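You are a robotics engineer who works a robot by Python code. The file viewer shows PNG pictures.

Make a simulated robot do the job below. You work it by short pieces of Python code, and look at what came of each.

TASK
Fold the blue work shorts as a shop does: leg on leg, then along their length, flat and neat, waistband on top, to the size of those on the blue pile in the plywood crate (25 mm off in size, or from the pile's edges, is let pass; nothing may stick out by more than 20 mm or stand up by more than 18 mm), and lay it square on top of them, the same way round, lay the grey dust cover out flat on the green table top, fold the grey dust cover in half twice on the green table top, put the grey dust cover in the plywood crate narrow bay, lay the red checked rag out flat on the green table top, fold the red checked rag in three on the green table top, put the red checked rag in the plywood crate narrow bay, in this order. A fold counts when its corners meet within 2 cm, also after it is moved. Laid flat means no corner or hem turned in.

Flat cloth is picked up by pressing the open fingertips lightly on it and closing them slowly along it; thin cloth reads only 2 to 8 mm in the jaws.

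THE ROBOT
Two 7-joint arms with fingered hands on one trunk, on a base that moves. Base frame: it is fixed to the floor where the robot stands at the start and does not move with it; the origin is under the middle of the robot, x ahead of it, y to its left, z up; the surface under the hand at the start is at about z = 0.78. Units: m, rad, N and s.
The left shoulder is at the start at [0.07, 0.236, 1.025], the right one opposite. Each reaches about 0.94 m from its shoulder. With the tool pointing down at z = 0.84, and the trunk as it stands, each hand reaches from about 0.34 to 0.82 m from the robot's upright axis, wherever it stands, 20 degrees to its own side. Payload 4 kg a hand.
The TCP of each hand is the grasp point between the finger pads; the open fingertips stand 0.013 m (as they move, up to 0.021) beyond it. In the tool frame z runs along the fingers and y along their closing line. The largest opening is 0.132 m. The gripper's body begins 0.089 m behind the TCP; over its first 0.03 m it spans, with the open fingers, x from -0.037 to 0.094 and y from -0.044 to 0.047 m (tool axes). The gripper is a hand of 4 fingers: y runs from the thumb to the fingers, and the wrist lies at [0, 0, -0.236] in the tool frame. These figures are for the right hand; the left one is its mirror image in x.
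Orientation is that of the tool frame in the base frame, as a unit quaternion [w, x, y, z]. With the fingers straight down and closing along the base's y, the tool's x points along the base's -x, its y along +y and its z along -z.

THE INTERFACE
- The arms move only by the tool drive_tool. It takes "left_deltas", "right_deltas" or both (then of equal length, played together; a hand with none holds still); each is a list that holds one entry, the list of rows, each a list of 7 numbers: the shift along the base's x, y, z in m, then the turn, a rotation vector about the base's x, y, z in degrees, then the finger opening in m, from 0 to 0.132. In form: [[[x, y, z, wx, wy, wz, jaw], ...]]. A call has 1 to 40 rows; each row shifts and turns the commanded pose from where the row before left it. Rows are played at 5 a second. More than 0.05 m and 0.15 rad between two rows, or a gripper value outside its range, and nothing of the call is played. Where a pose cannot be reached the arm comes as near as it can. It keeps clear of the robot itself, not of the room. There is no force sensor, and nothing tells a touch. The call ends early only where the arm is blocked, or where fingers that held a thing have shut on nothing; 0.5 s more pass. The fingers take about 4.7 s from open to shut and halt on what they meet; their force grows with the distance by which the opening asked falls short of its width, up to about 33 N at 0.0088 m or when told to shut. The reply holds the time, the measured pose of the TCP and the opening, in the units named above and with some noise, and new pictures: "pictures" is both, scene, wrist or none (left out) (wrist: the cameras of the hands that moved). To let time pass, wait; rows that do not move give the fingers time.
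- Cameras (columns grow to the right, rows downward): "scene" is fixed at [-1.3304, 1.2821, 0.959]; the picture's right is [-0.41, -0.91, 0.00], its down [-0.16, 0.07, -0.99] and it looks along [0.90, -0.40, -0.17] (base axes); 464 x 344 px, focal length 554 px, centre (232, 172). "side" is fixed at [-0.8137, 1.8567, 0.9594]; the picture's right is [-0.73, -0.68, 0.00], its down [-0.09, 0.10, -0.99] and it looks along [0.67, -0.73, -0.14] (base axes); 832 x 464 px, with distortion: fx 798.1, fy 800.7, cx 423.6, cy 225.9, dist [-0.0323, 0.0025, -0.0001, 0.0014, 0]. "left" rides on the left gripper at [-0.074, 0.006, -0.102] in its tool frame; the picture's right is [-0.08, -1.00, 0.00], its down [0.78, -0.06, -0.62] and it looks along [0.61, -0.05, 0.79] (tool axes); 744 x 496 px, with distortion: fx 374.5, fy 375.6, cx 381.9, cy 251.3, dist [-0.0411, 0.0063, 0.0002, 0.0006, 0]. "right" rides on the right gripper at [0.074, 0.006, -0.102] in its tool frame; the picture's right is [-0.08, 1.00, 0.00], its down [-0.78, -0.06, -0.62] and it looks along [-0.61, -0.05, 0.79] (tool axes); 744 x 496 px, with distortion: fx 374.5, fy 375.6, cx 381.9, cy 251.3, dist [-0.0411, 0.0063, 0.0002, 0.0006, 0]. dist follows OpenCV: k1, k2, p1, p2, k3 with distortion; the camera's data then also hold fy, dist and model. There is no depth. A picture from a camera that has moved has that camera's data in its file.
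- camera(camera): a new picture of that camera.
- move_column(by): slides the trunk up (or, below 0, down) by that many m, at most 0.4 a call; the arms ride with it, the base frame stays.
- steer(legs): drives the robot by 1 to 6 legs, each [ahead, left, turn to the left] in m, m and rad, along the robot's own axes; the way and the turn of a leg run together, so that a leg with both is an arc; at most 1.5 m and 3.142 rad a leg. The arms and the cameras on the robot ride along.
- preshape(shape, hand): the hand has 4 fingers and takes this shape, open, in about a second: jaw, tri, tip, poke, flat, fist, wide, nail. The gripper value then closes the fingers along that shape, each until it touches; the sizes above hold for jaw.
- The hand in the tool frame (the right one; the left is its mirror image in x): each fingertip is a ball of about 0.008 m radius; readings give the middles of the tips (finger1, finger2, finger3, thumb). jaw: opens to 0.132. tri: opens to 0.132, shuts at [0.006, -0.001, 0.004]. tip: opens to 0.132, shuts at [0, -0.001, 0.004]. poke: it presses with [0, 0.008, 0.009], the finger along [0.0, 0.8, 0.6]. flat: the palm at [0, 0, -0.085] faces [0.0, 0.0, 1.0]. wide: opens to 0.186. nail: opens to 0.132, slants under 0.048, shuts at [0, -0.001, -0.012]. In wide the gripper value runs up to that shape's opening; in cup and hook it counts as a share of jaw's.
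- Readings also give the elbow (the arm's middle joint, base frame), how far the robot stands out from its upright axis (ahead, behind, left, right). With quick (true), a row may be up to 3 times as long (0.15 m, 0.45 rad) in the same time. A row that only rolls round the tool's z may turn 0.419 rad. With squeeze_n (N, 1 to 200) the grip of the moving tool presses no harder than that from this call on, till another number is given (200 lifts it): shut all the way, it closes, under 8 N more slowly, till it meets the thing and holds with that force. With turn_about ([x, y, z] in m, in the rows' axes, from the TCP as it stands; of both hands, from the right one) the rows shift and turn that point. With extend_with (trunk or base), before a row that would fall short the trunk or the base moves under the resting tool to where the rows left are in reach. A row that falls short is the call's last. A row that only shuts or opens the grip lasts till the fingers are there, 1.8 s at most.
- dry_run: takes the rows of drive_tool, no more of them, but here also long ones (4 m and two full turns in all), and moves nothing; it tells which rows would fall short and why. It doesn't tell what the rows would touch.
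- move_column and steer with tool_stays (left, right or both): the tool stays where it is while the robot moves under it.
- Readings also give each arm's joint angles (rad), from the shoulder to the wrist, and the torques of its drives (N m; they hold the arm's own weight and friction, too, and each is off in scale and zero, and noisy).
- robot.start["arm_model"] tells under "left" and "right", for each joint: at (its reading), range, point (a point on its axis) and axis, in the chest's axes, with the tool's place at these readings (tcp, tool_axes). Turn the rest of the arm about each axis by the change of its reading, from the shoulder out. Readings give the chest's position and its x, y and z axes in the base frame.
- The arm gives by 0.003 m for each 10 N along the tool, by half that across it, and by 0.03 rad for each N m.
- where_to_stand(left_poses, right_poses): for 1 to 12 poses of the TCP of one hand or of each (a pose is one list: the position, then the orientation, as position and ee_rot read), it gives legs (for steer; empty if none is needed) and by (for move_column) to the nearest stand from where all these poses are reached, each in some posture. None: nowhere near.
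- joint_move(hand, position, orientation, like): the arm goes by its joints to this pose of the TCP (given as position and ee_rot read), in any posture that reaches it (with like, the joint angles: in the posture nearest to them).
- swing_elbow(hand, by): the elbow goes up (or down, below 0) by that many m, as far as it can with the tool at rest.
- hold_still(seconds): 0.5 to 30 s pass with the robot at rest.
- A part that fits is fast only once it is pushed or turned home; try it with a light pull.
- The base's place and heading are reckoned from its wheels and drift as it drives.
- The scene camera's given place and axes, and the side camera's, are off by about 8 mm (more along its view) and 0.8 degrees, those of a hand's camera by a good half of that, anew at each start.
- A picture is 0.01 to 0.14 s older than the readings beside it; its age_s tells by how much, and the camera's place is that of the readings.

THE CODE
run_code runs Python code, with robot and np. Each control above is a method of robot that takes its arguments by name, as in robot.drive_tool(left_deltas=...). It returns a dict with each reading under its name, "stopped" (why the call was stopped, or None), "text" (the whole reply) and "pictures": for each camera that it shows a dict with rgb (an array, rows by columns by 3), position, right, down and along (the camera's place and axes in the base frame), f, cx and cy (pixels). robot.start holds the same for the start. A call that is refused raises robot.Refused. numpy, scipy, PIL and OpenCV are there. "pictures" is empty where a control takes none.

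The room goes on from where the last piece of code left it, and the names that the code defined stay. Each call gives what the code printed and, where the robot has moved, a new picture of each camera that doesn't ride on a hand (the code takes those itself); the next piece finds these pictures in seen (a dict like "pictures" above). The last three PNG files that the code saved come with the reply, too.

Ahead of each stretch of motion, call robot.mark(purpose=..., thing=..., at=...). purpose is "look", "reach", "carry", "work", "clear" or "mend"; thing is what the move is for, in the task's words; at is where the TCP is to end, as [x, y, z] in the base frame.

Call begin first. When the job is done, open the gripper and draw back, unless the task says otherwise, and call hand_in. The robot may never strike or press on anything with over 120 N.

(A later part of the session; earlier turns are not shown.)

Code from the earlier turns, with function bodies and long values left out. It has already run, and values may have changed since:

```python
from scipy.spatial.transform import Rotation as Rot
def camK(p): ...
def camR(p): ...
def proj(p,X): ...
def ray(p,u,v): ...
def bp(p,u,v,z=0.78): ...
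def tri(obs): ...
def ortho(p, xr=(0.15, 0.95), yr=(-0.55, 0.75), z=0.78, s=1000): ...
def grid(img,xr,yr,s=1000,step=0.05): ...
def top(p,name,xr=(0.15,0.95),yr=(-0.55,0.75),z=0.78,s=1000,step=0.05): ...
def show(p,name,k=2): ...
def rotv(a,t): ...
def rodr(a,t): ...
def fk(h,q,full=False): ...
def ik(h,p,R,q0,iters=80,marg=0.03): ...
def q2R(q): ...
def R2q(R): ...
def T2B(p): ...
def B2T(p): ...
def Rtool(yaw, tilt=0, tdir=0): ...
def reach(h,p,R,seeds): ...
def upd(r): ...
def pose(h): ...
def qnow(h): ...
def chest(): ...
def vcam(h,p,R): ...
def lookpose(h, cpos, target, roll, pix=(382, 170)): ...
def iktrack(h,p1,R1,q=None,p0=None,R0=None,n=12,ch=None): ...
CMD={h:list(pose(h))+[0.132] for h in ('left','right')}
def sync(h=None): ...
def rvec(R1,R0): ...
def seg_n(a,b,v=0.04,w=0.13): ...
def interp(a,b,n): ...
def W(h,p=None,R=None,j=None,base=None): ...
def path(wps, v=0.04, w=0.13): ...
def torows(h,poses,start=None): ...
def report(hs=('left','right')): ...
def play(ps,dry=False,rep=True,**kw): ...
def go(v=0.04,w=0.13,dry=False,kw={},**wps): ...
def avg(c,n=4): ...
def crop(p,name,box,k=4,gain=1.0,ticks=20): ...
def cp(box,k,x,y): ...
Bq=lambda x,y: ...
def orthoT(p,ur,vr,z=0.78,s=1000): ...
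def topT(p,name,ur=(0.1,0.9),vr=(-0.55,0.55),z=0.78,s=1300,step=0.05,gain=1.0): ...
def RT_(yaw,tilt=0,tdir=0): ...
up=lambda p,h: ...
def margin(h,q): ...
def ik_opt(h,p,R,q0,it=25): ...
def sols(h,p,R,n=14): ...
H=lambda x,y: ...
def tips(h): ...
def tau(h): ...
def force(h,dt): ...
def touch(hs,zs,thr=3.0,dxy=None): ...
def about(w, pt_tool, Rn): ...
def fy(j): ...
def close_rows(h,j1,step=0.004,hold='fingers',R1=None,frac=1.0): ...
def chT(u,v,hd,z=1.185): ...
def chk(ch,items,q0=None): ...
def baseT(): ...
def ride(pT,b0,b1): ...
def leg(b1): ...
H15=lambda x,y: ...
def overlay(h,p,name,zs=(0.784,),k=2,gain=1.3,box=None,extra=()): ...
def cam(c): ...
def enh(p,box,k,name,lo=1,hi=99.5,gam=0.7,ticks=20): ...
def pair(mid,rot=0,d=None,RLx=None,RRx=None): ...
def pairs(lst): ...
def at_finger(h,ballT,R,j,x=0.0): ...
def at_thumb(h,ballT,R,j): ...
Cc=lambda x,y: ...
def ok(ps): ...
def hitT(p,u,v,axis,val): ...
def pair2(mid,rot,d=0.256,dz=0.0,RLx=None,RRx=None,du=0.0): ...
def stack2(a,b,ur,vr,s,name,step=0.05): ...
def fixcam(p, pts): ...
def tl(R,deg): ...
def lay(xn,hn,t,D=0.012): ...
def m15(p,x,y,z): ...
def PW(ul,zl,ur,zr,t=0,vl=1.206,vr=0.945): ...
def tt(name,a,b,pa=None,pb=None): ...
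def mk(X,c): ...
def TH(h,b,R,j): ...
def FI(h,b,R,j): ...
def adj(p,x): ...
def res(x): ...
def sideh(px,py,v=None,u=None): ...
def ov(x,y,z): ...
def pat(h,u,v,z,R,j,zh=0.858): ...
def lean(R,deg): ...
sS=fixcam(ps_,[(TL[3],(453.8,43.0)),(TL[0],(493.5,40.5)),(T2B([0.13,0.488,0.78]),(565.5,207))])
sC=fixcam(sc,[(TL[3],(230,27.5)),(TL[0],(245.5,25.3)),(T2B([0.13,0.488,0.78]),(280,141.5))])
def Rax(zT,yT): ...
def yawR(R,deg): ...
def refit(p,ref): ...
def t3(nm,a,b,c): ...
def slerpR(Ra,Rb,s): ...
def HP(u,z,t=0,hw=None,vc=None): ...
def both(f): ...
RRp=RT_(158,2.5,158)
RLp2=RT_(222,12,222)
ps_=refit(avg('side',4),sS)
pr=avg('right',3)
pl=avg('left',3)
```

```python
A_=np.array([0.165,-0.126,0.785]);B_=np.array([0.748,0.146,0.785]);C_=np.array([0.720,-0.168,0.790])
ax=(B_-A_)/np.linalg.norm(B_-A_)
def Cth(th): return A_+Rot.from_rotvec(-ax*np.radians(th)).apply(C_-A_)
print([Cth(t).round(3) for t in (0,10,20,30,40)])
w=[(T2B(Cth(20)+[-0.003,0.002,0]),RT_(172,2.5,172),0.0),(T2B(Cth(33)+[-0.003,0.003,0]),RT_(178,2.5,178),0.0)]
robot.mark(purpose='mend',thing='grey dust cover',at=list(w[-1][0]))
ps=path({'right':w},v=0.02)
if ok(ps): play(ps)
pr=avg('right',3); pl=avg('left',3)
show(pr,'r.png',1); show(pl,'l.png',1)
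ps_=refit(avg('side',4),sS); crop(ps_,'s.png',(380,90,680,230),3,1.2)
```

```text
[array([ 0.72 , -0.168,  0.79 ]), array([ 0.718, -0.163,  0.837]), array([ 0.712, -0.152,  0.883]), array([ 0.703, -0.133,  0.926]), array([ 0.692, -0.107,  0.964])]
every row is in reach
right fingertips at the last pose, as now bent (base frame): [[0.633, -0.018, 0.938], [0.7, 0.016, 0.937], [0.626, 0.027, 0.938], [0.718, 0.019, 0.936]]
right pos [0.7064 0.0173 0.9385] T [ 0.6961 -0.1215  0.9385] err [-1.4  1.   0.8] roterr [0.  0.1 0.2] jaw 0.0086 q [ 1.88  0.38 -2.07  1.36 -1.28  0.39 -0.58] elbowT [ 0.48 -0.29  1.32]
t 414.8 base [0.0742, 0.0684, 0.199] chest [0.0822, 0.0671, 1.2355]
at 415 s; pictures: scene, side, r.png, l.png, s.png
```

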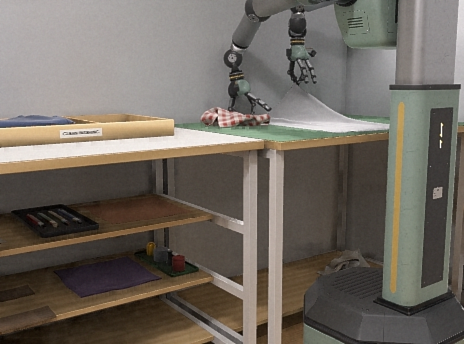

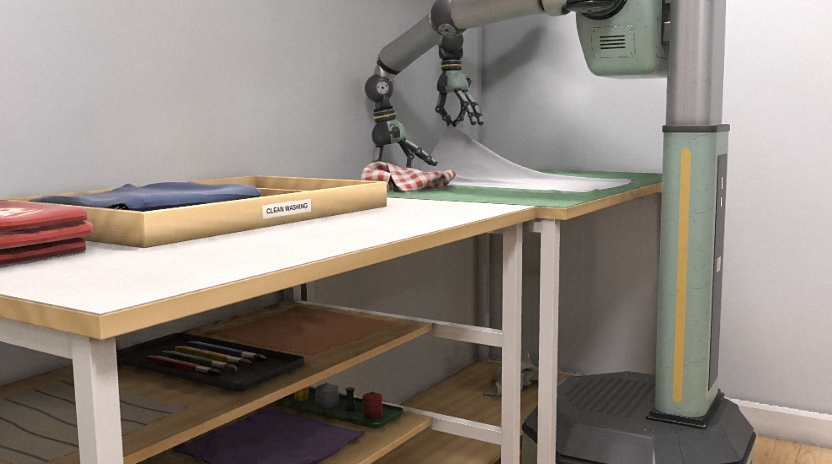

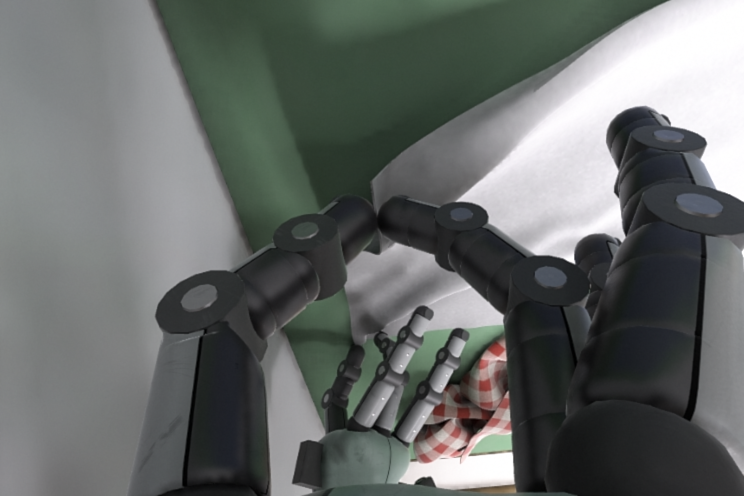

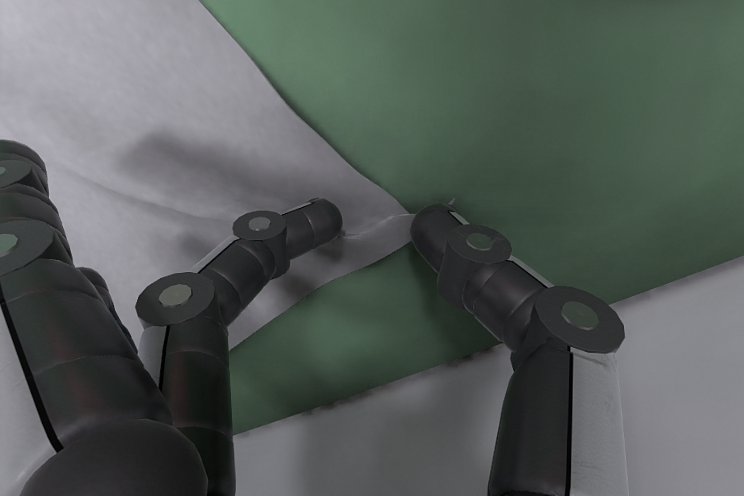

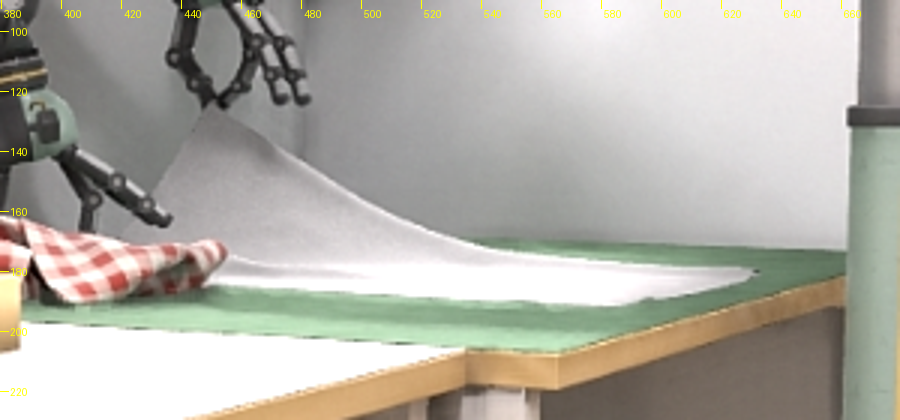

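```python
pr=avg('right',6)
enh(pr,(350,0,744,260),3,'r.png',lo=1,hi=99.5,gam=0.8)
for n,(x,y) in dict(a=(665,3),b=(600,38),c=(560,62),d=(500,93),e=(440,126),f=(400,155)).items():
    print(n,[B2T(bp(pr,x,y,z)).round(3) for z in (0.785,0.82,0.86,0.9)] if True else '')
```

```text
a [array([ 0.511, -0.155,  0.785]), array([ 0.536, -0.16 ,  0.82 ]), array([ 0.564, -0.166,  0.86 ]), array([ 0.592, -0.172,  0.9  ])]
b [array([ 0.548, -0.14 ,  0.785]), array([ 0.567, -0.147,  0.82 ]), array([ 0.59 , -0.155,  0.86 ]), array([ 0.613, -0.163,  0.9  ])]
c [array([ 0.571, -0.128,  0.785]), array([ 0.588, -0.137,  0.82 ]), array([ 0.607, -0.146,  0.86 ]), array([ 0.626, -0.156,  0.9  ])]
d [array([ 0.61 , -0.113,  0.785]), array([ 0.621, -0.123,  0.82 ]), array([ 0.634, -0.136,  0.86 ]), array([ 0.647, -0.148,  0.9  ])]
e [array([ 0.651, -0.095,  0.785]), array([ 0.656, -0.108,  0.82 ]), array([ 0.663, -0.123,  0.86 ]), array([ 0.67 , -0.138,  0.9  ])]
f [array([ 0.68 , -0.077,  0.785]), array([ 0.682, -0.093,  0.82 ]), array([ 0.684, -0.11 ,  0.86 ]), array([ 0.686, -0.128,  0.9  ])]
at 415 s; pictures: r.png
```

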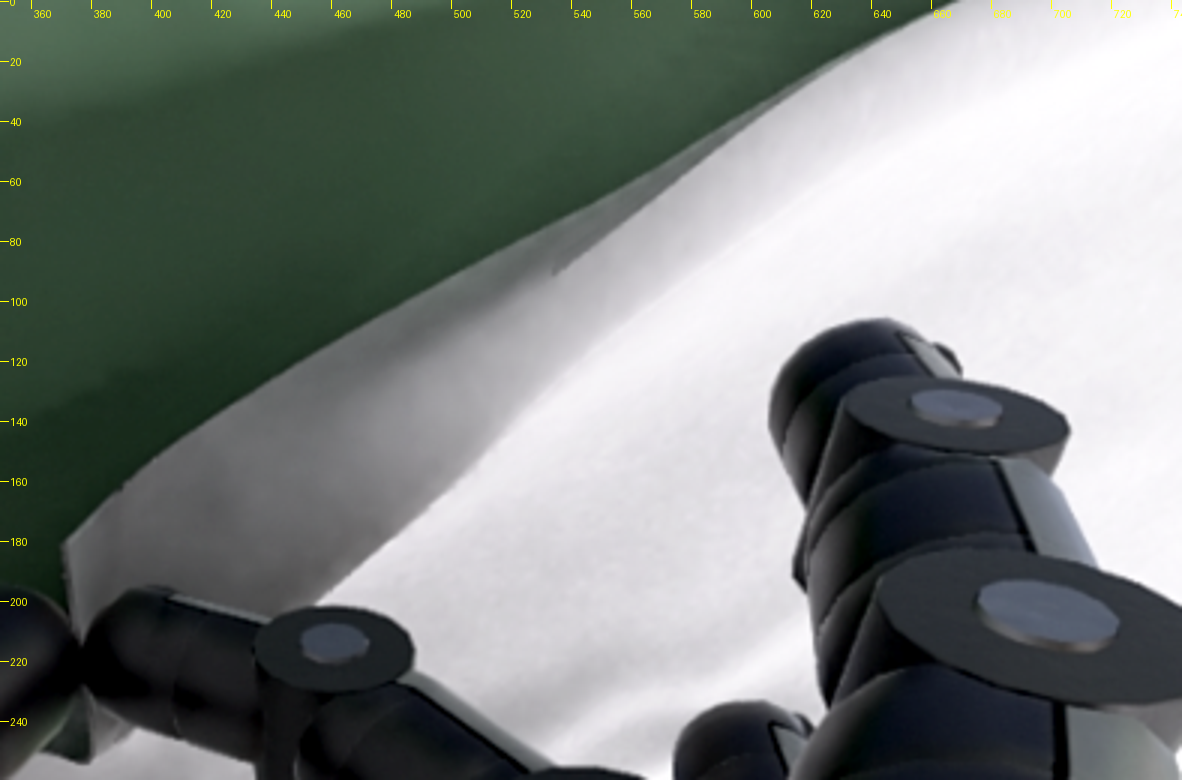

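```python
Rm1=lean(RT_(196,6,190),-20)
print(B2T(Rm1[:,2]).round(2),B2T(Rm1[:,0]).round(2))
w=[(T2B([0.705,-0.121,0.945]),Rm1,0.0)]
robot.mark(purpose='mend',thing='grey dust cover',at=list(w[-1][0]))
ps=path({'right':w},v=0.01,w=0.07)
if ok(ps): play(ps)
pr=avg('right',5)
show(pr,'r0.png',1)
enh(pr,(350,0,744,300),3,'r.png',lo=1,hi=99.5,gam=0.8)
ps_=refit(avg('side',4),sS); crop(ps_,'s.png',(380,90,680,230),3,1.2)
```

```text
[-0.1  -0.36 -0.93] [ 0.28 -0.91  0.32]
every row is in reach
right fingertips at the last pose, as now bent (base frame): [[0.654, -0.032, 0.964], [0.708, 0.017, 0.945], [0.633, 0.006, 0.949], [0.724, 0.024, 0.941]]
right pos [0.7137 0.0205 0.9454] T [ 0.7039 -0.1197  0.9454] err [-1.3  1.   0.4] roterr [-0.2  0.2 -0. ] jaw 0.0085 q [ 1.92 -0.06 -2.42  1.08 -1.38  0.61 -0.91] elbowT [ 0.49 -0.15  1.33]
t 417.2 base [0.0742, 0.0684, 0.199] chest [0.0823, 0.068, 1.2343]
at 417 s; pictures: scene, side, r0.png, r.png, s.png
```

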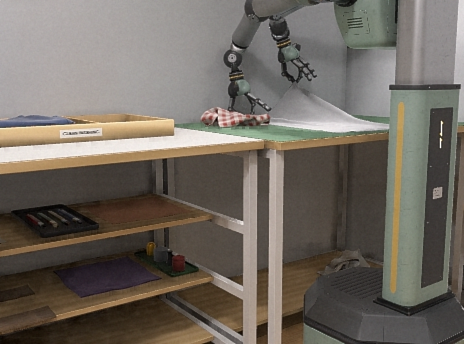

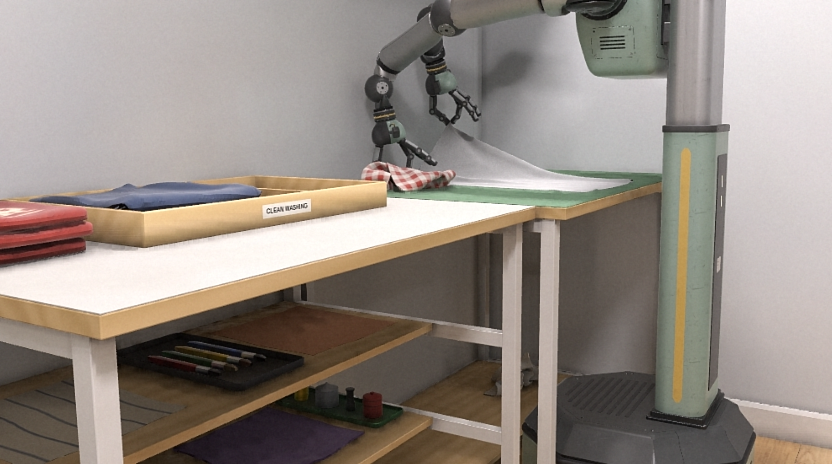

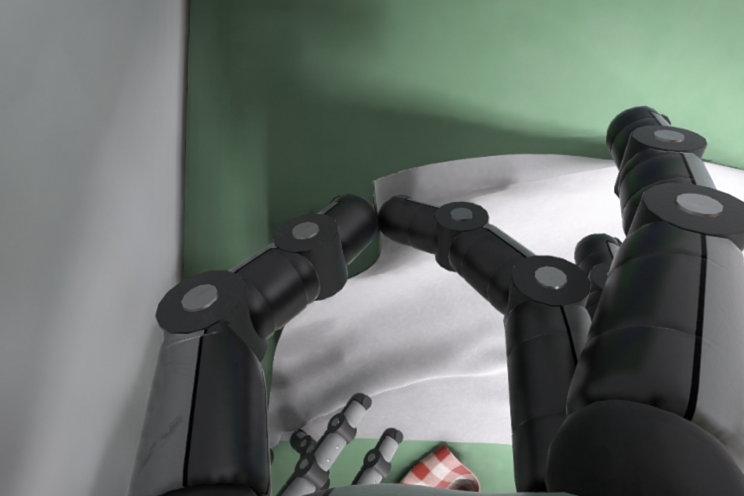

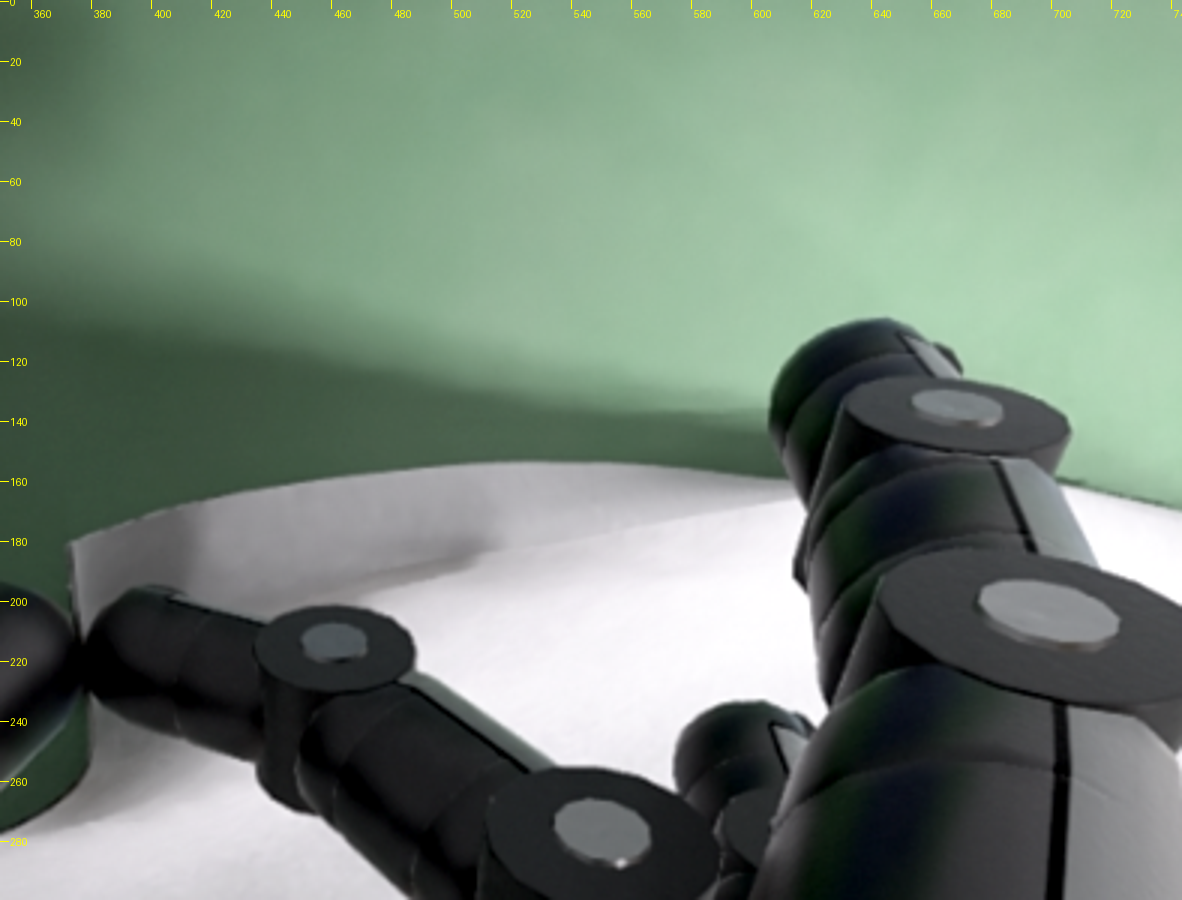

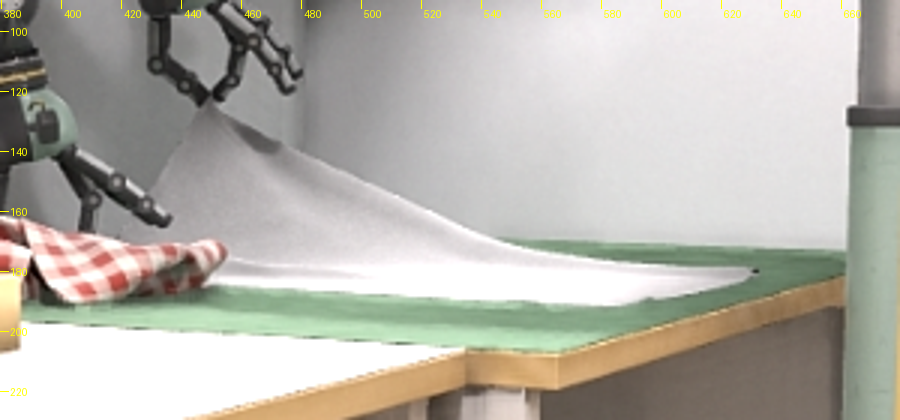

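```python
for n,(x,y) in dict(a=(743,168),b=(705,160),c=(610,159),d=(540,153)).items():
    print(n,[B2T(bp(pr,x,y,z)).round(3) for z in (0.785,0.80,0.82,0.86)])
for n,(x,y) in dict(l1=(500,444),l2=(440,441),l3=(380,438),rag=(443,444)).items():
    print(n,[B2T(bp(pr,x,y,z)).round(3) for z in (0.783,0.80)])
print(B2T(pr['position']))
enh(pr,(660,130,744,200),10,'r.png',lo=1,hi=99.5,gam=1.0)
topT(pr,'t.png',ur=(0.3,0.85),vr=(-0.25,0.3),z=0.783,s=1500)
```

```text
a [array([ 0.338, -0.175,  0.785]), array([ 0.359, -0.174,  0.8  ]), array([ 0.387, -0.172,  0.82 ]), array([ 0.443, -0.168,  0.86 ])]
b [array([ 0.386, -0.175,  0.785]), array([ 0.404, -0.174,  0.8  ]), array([ 0.428, -0.172,  0.82 ]), array([ 0.477, -0.168,  0.86 ])]
c [array([ 0.484, -0.161,  0.785]), array([ 0.498, -0.16 ,  0.8  ]), array([ 0.515, -0.159,  0.82 ]), array([ 0.55 , -0.157,  0.86 ])]
d [array([ 0.551, -0.156,  0.785]), array([ 0.56 , -0.155,  0.8  ]), array([ 0.573, -0.155,  0.82 ]), array([ 0.598, -0.153,  0.86 ])]
l1 [array([0.506, 0.139, 0.783]), array([0.52 , 0.122, 0.8  ])]
l2 [array([0.576, 0.133, 0.783]), array([0.585, 0.116, 0.8  ])]
l3 [array([0.639, 0.128, 0.783]), array([0.644, 0.112, 0.8  ])]
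rag [array([0.571, 0.137, 0.783]), array([0.581, 0.12 , 0.8  ])]
[ 0.7292 -0.1469  1.0662]
at 417 s; pictures: r.png, t.png
```

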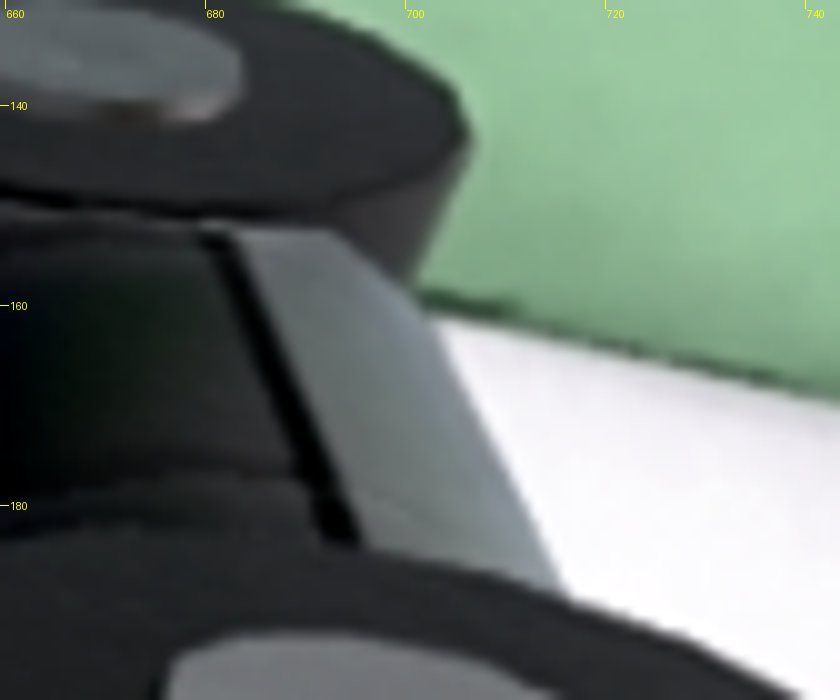

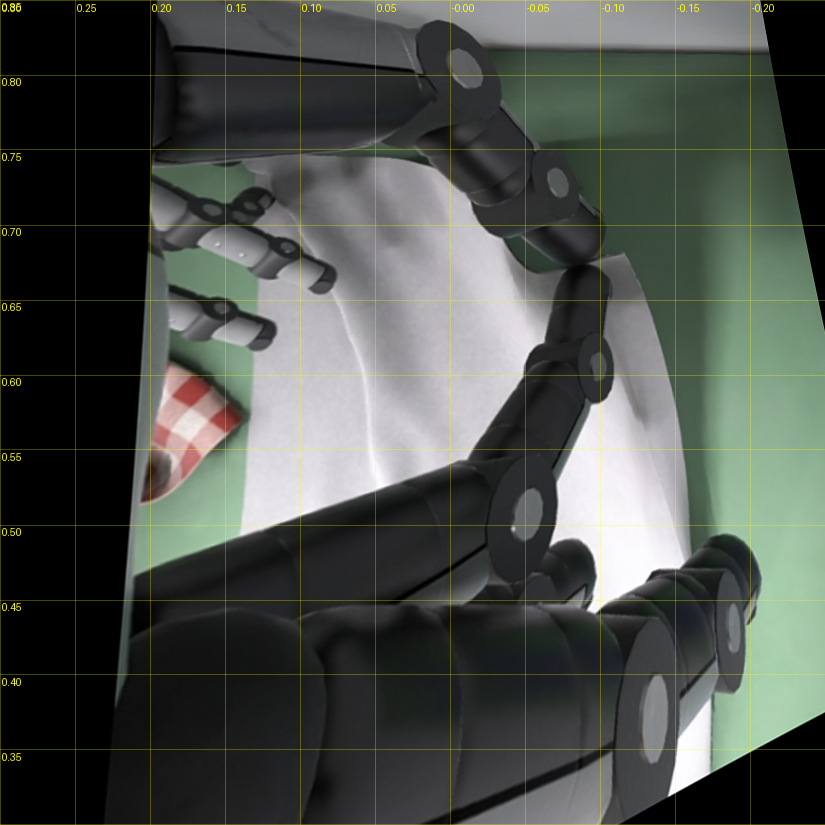

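```python
Rm2=lean(RT_(198,6,190),-12)
w=[(T2B([0.722,-0.133,0.885]),Rm2,0.0)]
robot.mark(purpose='mend',thing='grey dust cover',at=list(w[-1][0]))
ps=path({'right':w},v=0.015,w=0.07)
if ok(ps): play(ps)
pr=avg('right',5)
show(pr,'r0.png',1)
enh(pr,(350,0,744,300),3,'r.png',lo=1,hi=99.5,gam=0.8)
ps_=refit(avg('side',4),sS); crop(ps_,'s.png',(380,90,680,230),3,1.2)
```

```text
every row is in reach
right fingertips at the last pose, as now bent (base frame): [[0.675, -0.045, 0.899], [0.727, 0.008, 0.884], [0.653, -0.006, 0.89], [0.743, 0.017, 0.881]]
right pos [0.7325 0.0114 0.8847] T [ 0.7205 -0.1324  0.8847] err [-1.6  0.3 -0.3] roterr [-0.1 -0.1  0.2] jaw 0.0085 q [ 1.82  0.05 -2.4   1.04 -1.23  0.57 -0.96] elbowT [ 0.5  -0.18  1.3 ]
t 418.9 base [0.0742, 0.0684, 0.199] chest [0.0823, 0.0679, 1.2343]
at 419 s; pictures: scene, side, r0.png, r.png, s.png
```

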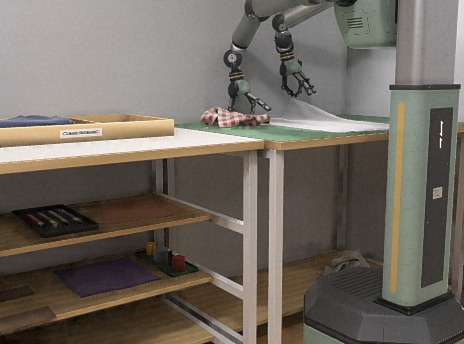

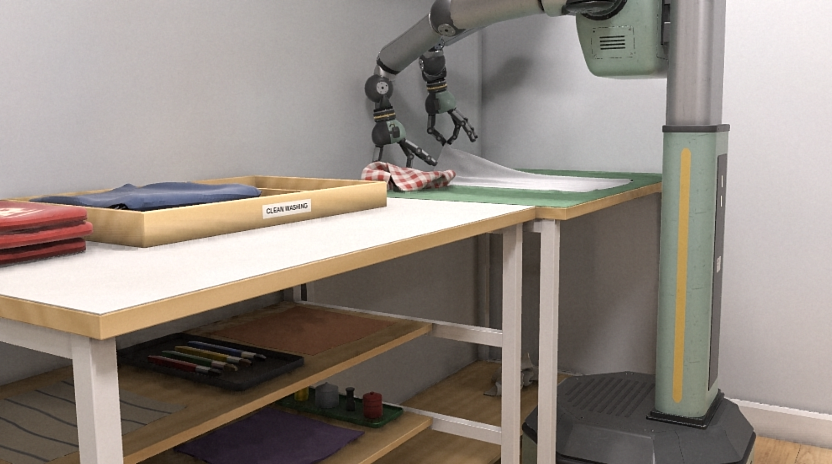

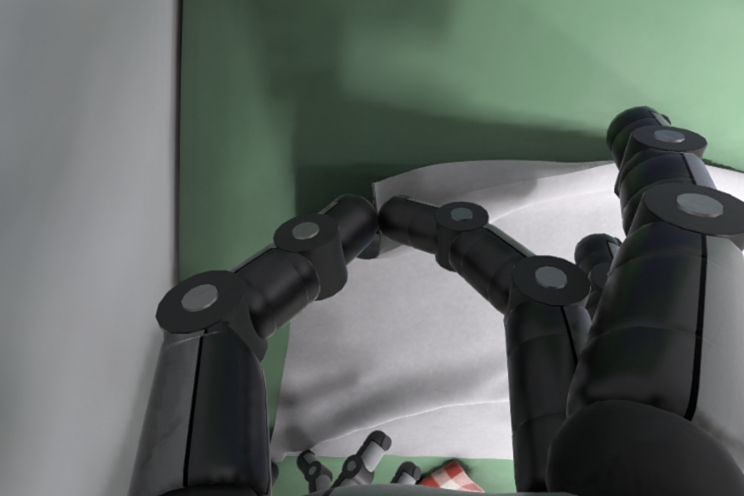

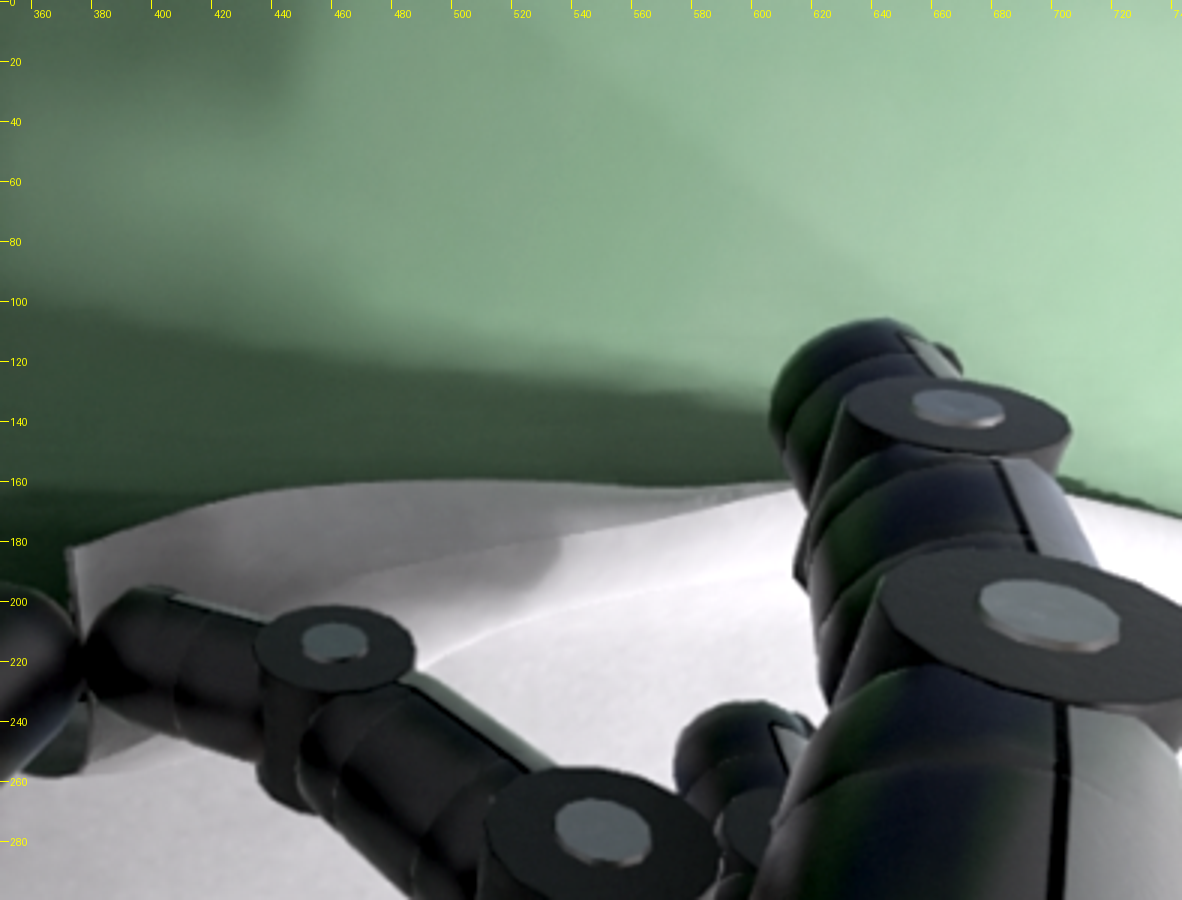

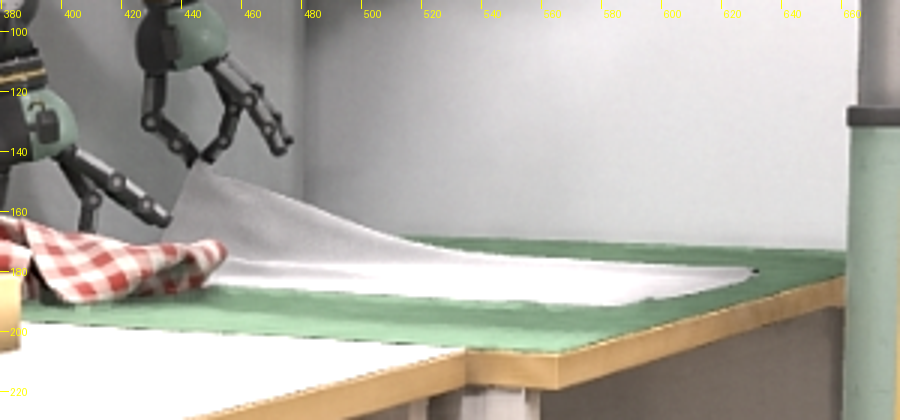

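```python
for n,(x,y) in dict(a=(743,172),b=(705,163),c=(610,160),d=(570,162),e=(500,159)).items():
    print(n,[B2T(bp(pr,x,y,z)).round(3) for z in (0.785,0.80,0.82,0.86)])
enh(pr,(540,130,744,200),5,'r.png',lo=1,hi=99.9,gam=1.6)
topT(pr,'t.png',ur=(0.3,0.85),vr=(-0.25,0.3),z=0.783,s=1500)
```

```text
a [array([ 0.444, -0.175,  0.785]), array([ 0.465, -0.175,  0.8  ]), array([ 0.494, -0.175,  0.82 ]), array([ 0.55 , -0.175,  0.86 ])]
b [array([ 0.481, -0.174,  0.785]), array([ 0.5  , -0.174,  0.8  ]), array([ 0.525, -0.174,  0.82 ]), array([ 0.574, -0.175,  0.86 ])]
c [array([ 0.557, -0.162,  0.785]), array([ 0.57 , -0.163,  0.8  ]), array([ 0.588, -0.164,  0.82 ]), array([ 0.623, -0.167,  0.86 ])]
d [array([ 0.585, -0.155,  0.785]), array([ 0.596, -0.157,  0.8  ]), array([ 0.611, -0.158,  0.82 ]), array([ 0.642, -0.162,  0.86 ])]
e [array([ 0.633, -0.148,  0.785]), array([ 0.641, -0.15 ,  0.8  ]), array([ 0.652, -0.152,  0.82 ]), array([ 0.673, -0.158,  0.86 ])]
at 419 s; pictures: r.png, t.png
```

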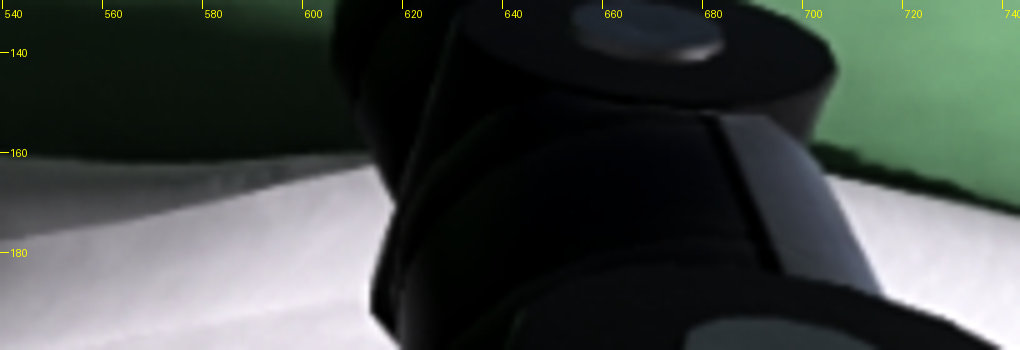

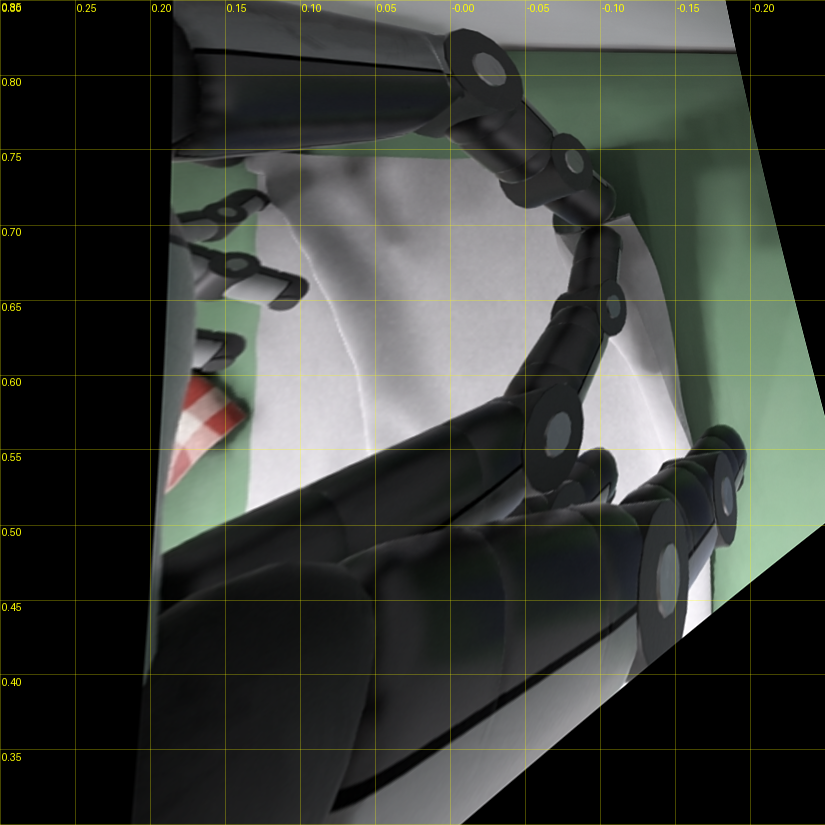

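```python
pL0=B2T(CMD['left'][0]); print(pL0,CMD['left'][2])
RJ=RT_(90,20,270)
print('z',B2T(RJ[:,2]).round(2),'y',B2T(RJ[:,1]).round(2),'x',B2T(RJ[:,0]).round(2))
wl=[(T2B(pL0+[-0.005,0,0.05]),RLp2,0.035),(T2B([0.55,0.05,0.90]),RT_(160,8,250),0.1),FI('left',[0.45,-0.15,0.87],RJ,0.132)]
print(B2T(wl[-1][0]))
ps=path({'left':wl},v=0.04); ok(ps)
for b in ([0.45,-0.18,0.79],[0.35,-0.18,0.79],[0.28,-0.18,0.79]):
    w=FI('left',b,RJ,0.132); print(b,chk(chT(0.094,0.05,0,1.235),[('left',B2T(w[0]),RJ)]))
```

```text
[0.7325 0.1331 0.7945] 0.024
z [-0.   -0.34 -0.94] y [ 0.    0.94 -0.34] x [-1.  0. -0.]
[ 0.45   -0.2174  0.8998]
every row is in reach
left fingertips at the last pose, as now bent (base frame): [[0.486, -0.021, 0.878], [0.48, -0.108, 0.89], [0.441, -0.029, 0.878], [0.488, -0.144, 0.906]]
   l [ 0.45   -0.2474  0.8198] [ 1.37 -0.35 -1.77  1.32 -1.05 -0.18 -1.52] e 0.0 m 0.05 elb [0.47 0.14 1.17]
[0.45, -0.18, 0.79] None
   l [ 0.35   -0.2474  0.8198] [ 1.1  -0.37 -1.61  1.49 -1.29 -0.53 -1.43] e 0.0 m 0.03 elb [0.44 0.13 1.09]
[0.35, -0.18, 0.79] None
   l [ 0.28   -0.2474  0.8198] [ 0.87 -0.37 -1.55  1.61 -1.44 -0.76 -1.36] e 0.014 m 0.03 elb [0.4  0.13 1.03]
[0.28, -0.18, 0.79] None
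at 419 s; pictures: scene, side
```

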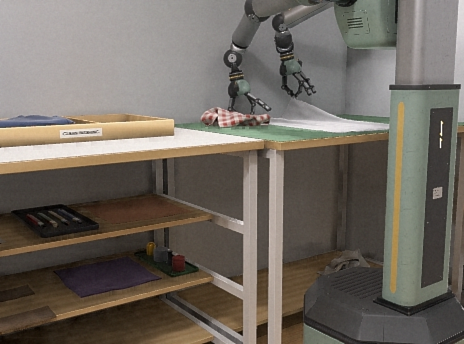

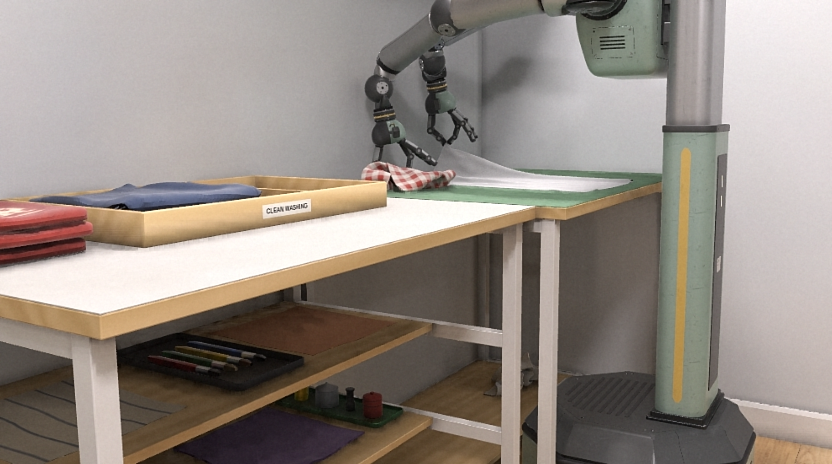

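```python
RJ=RT_(98,20,278)
wh=FI('left',[0.45,-0.16,0.865],RJ,0.132)
robot.mark(purpose='mend',thing='grey dust cover',at=list(wh[0]))
play(path({'left':[(T2B(pL0+[-0.002,0,0.02]),RLp2,0.028),(T2B([0.66,0.10,0.875]),RT_(200,10,225),0.04)]},v=[0.012,0.04]),rep=False)
upd(robot.preshape(shape='jaw',hand='left')); CMD['left'][2]=0.132
ps=path({'left':[(T2B([0.52,0.0,0.90]),RT_(150,10,260),0.132),wh]},v=0.04)
if ok(ps): play(ps)
pl=avg('left',5); pr=avg('right',4)
show(pl,'l.png',1); show(pr,'r.png',1)
topT(pl,'t.png',ur=(0.1,0.65),vr=(-0.3,0.25),z=0.783,s=1500)
```

```text
every row is in reach
left fingertips at the last pose, as now bent (base frame): [[0.493, -0.059, 0.866], [0.472, -0.068, 0.867], [0.45, -0.074, 0.866], [0.518, -0.196, 0.917]]
left pos [ 0.4947 -0.1327  0.8962] T [ 0.4591 -0.2271  0.8962] err [-0.2 -0.4  1.4] roterr [-0.   0.1  0.1] jaw 0.1316 q [ 1.78 -0.33 -1.89  1.56 -0.87  0.03 -1.06] elbowT [0.47 0.14 1.29]
t 425.7 base [0.0742, 0.0684, 0.199] chest [0.082, 0.0665, 1.2353]
at 426 s; pictures: scene, side, l.png, r.png, t.png
```

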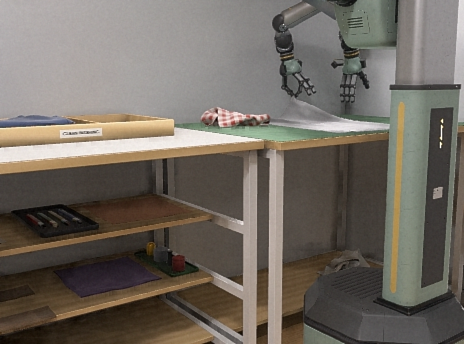

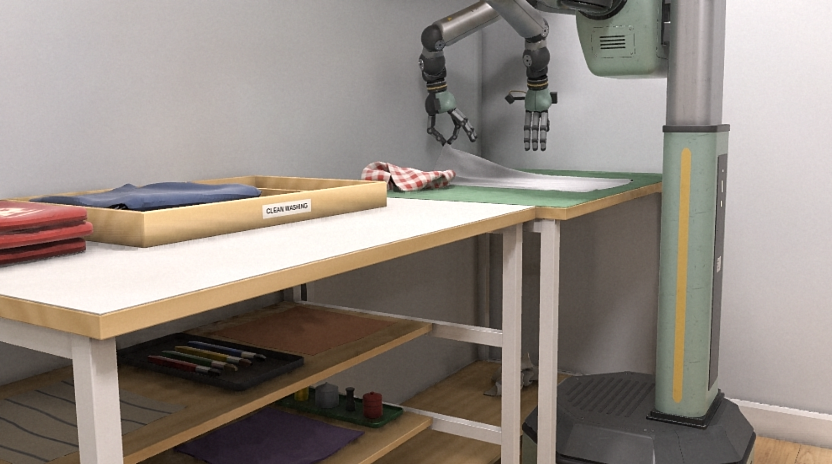

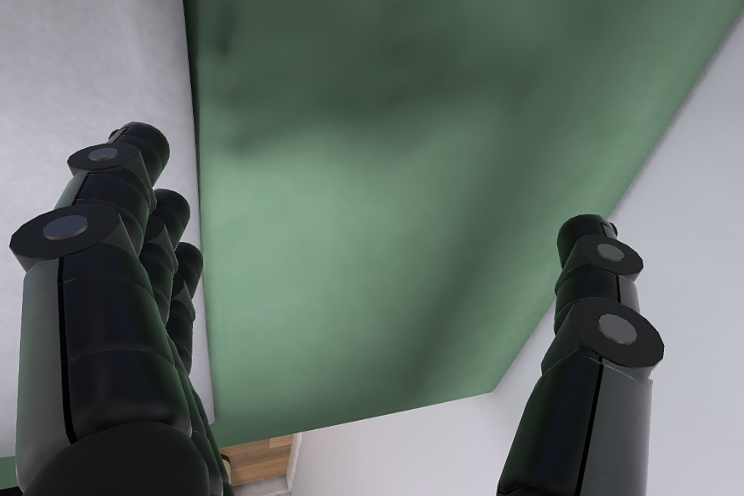

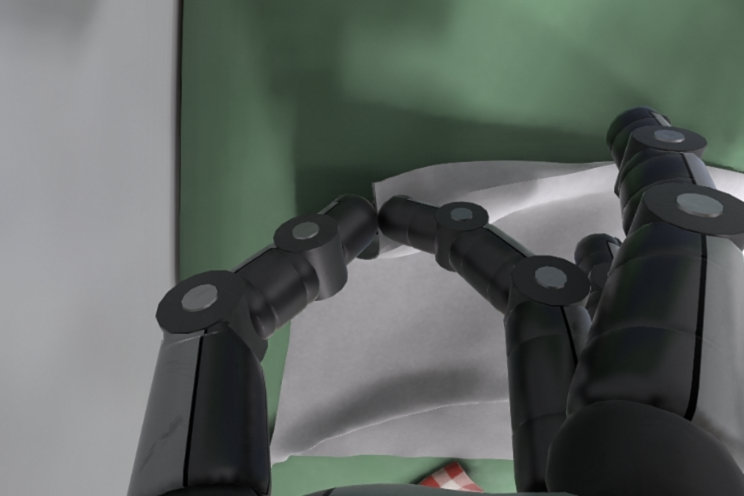

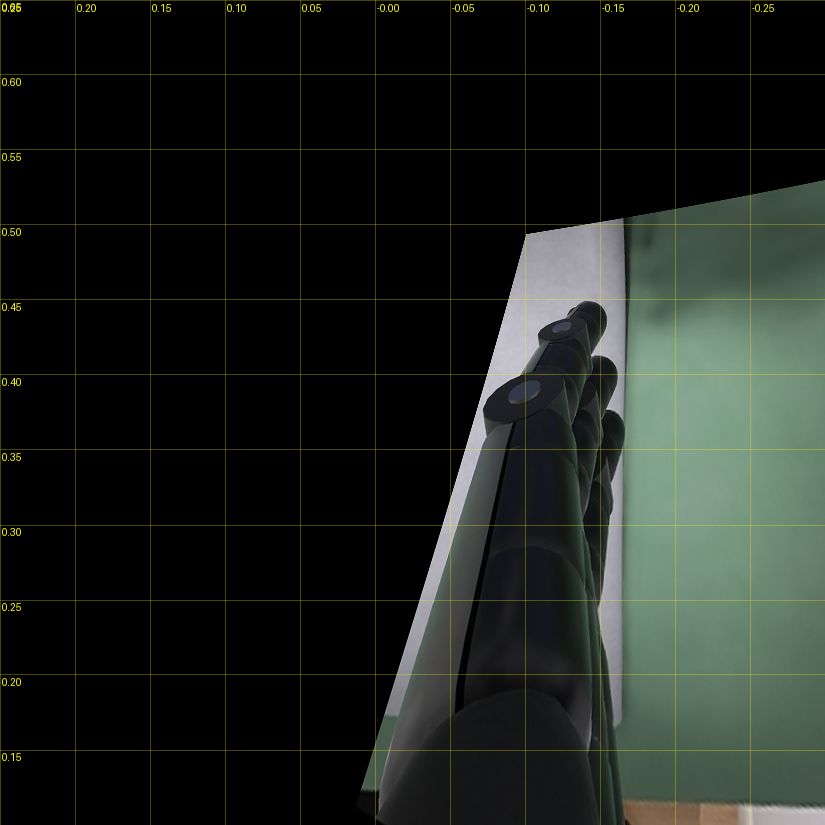

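```python
pl=avg('left',8)
print(B2T(pl['position']))
enh(pl,(140,0,260,150),7,'a.png',lo=1,hi=99.5,gam=0.6)
enh(pl,(160,150,280,300),7,'b.png',lo=1,hi=99.5,gam=0.6)
enh(pl,(160,300,280,450),7,'c.png',lo=1,hi=99.5,gam=0.6)
```

```text
[ 0.5256 -0.1782  0.9902]
at 426 s; pictures: a.png, b.png, c.png
```

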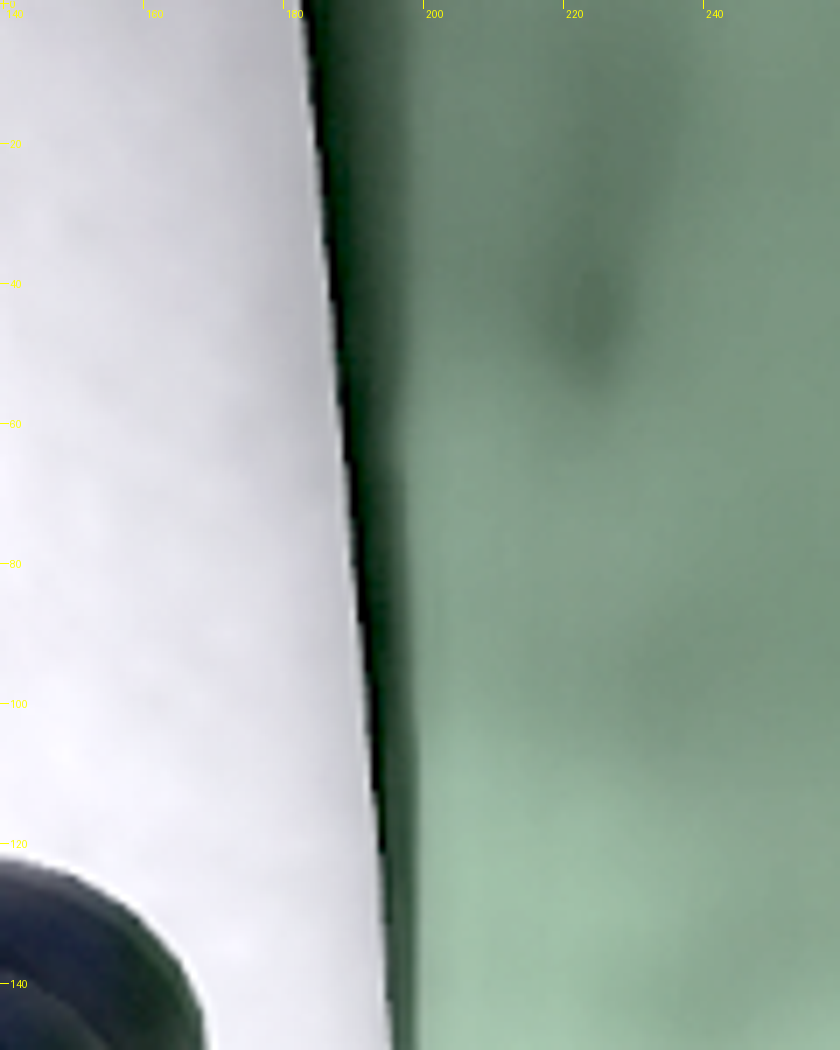

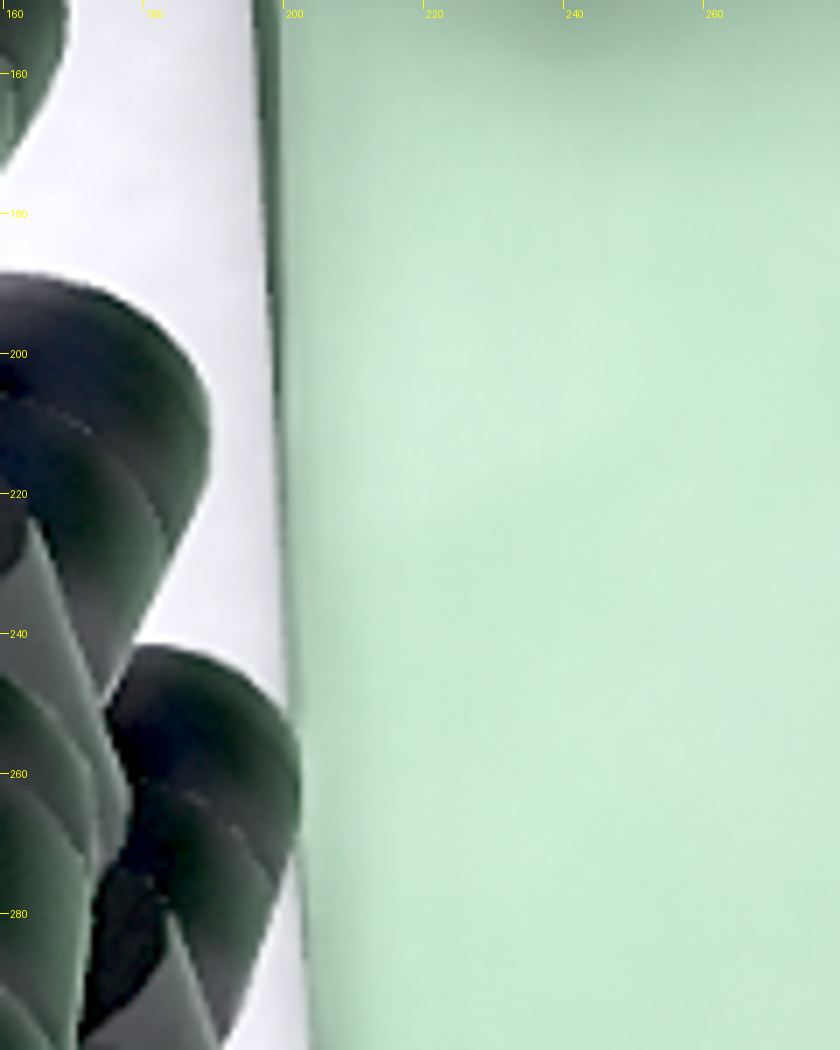

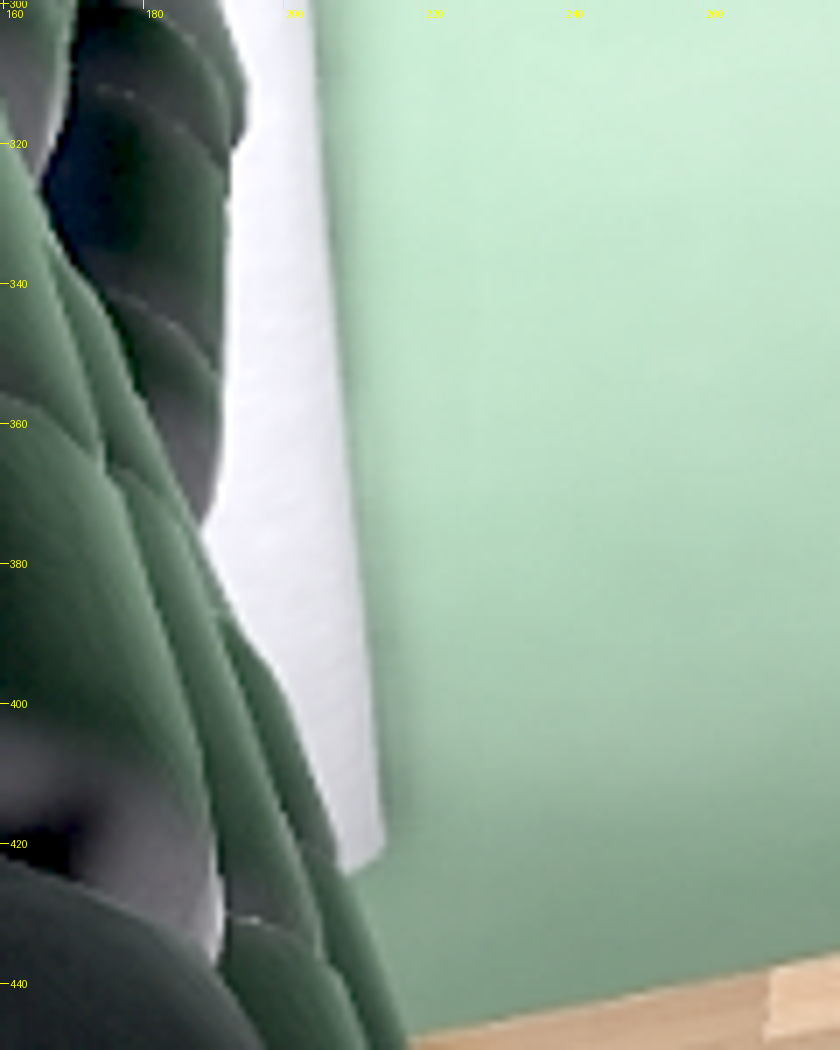

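```python
ps_=refit(avg('side',12),sS); pc_=refit(avg('scene',12),sC)
enh(ps_,(570,165,650,200),12,'a.png',lo=0.5,hi=99.9,gam=1.0,ticks=10)
enh(pc_,(330,110,396,142),14,'b.png',lo=0.5,hi=99.9,gam=1.0,ticks=10)
enh(pl,(195,400,230,435),20,'c.png',lo=0.5,hi=99.9,gam=1.0,ticks=10)
```

```text
at 426 s; pictures: a.png, b.png, c.png
```

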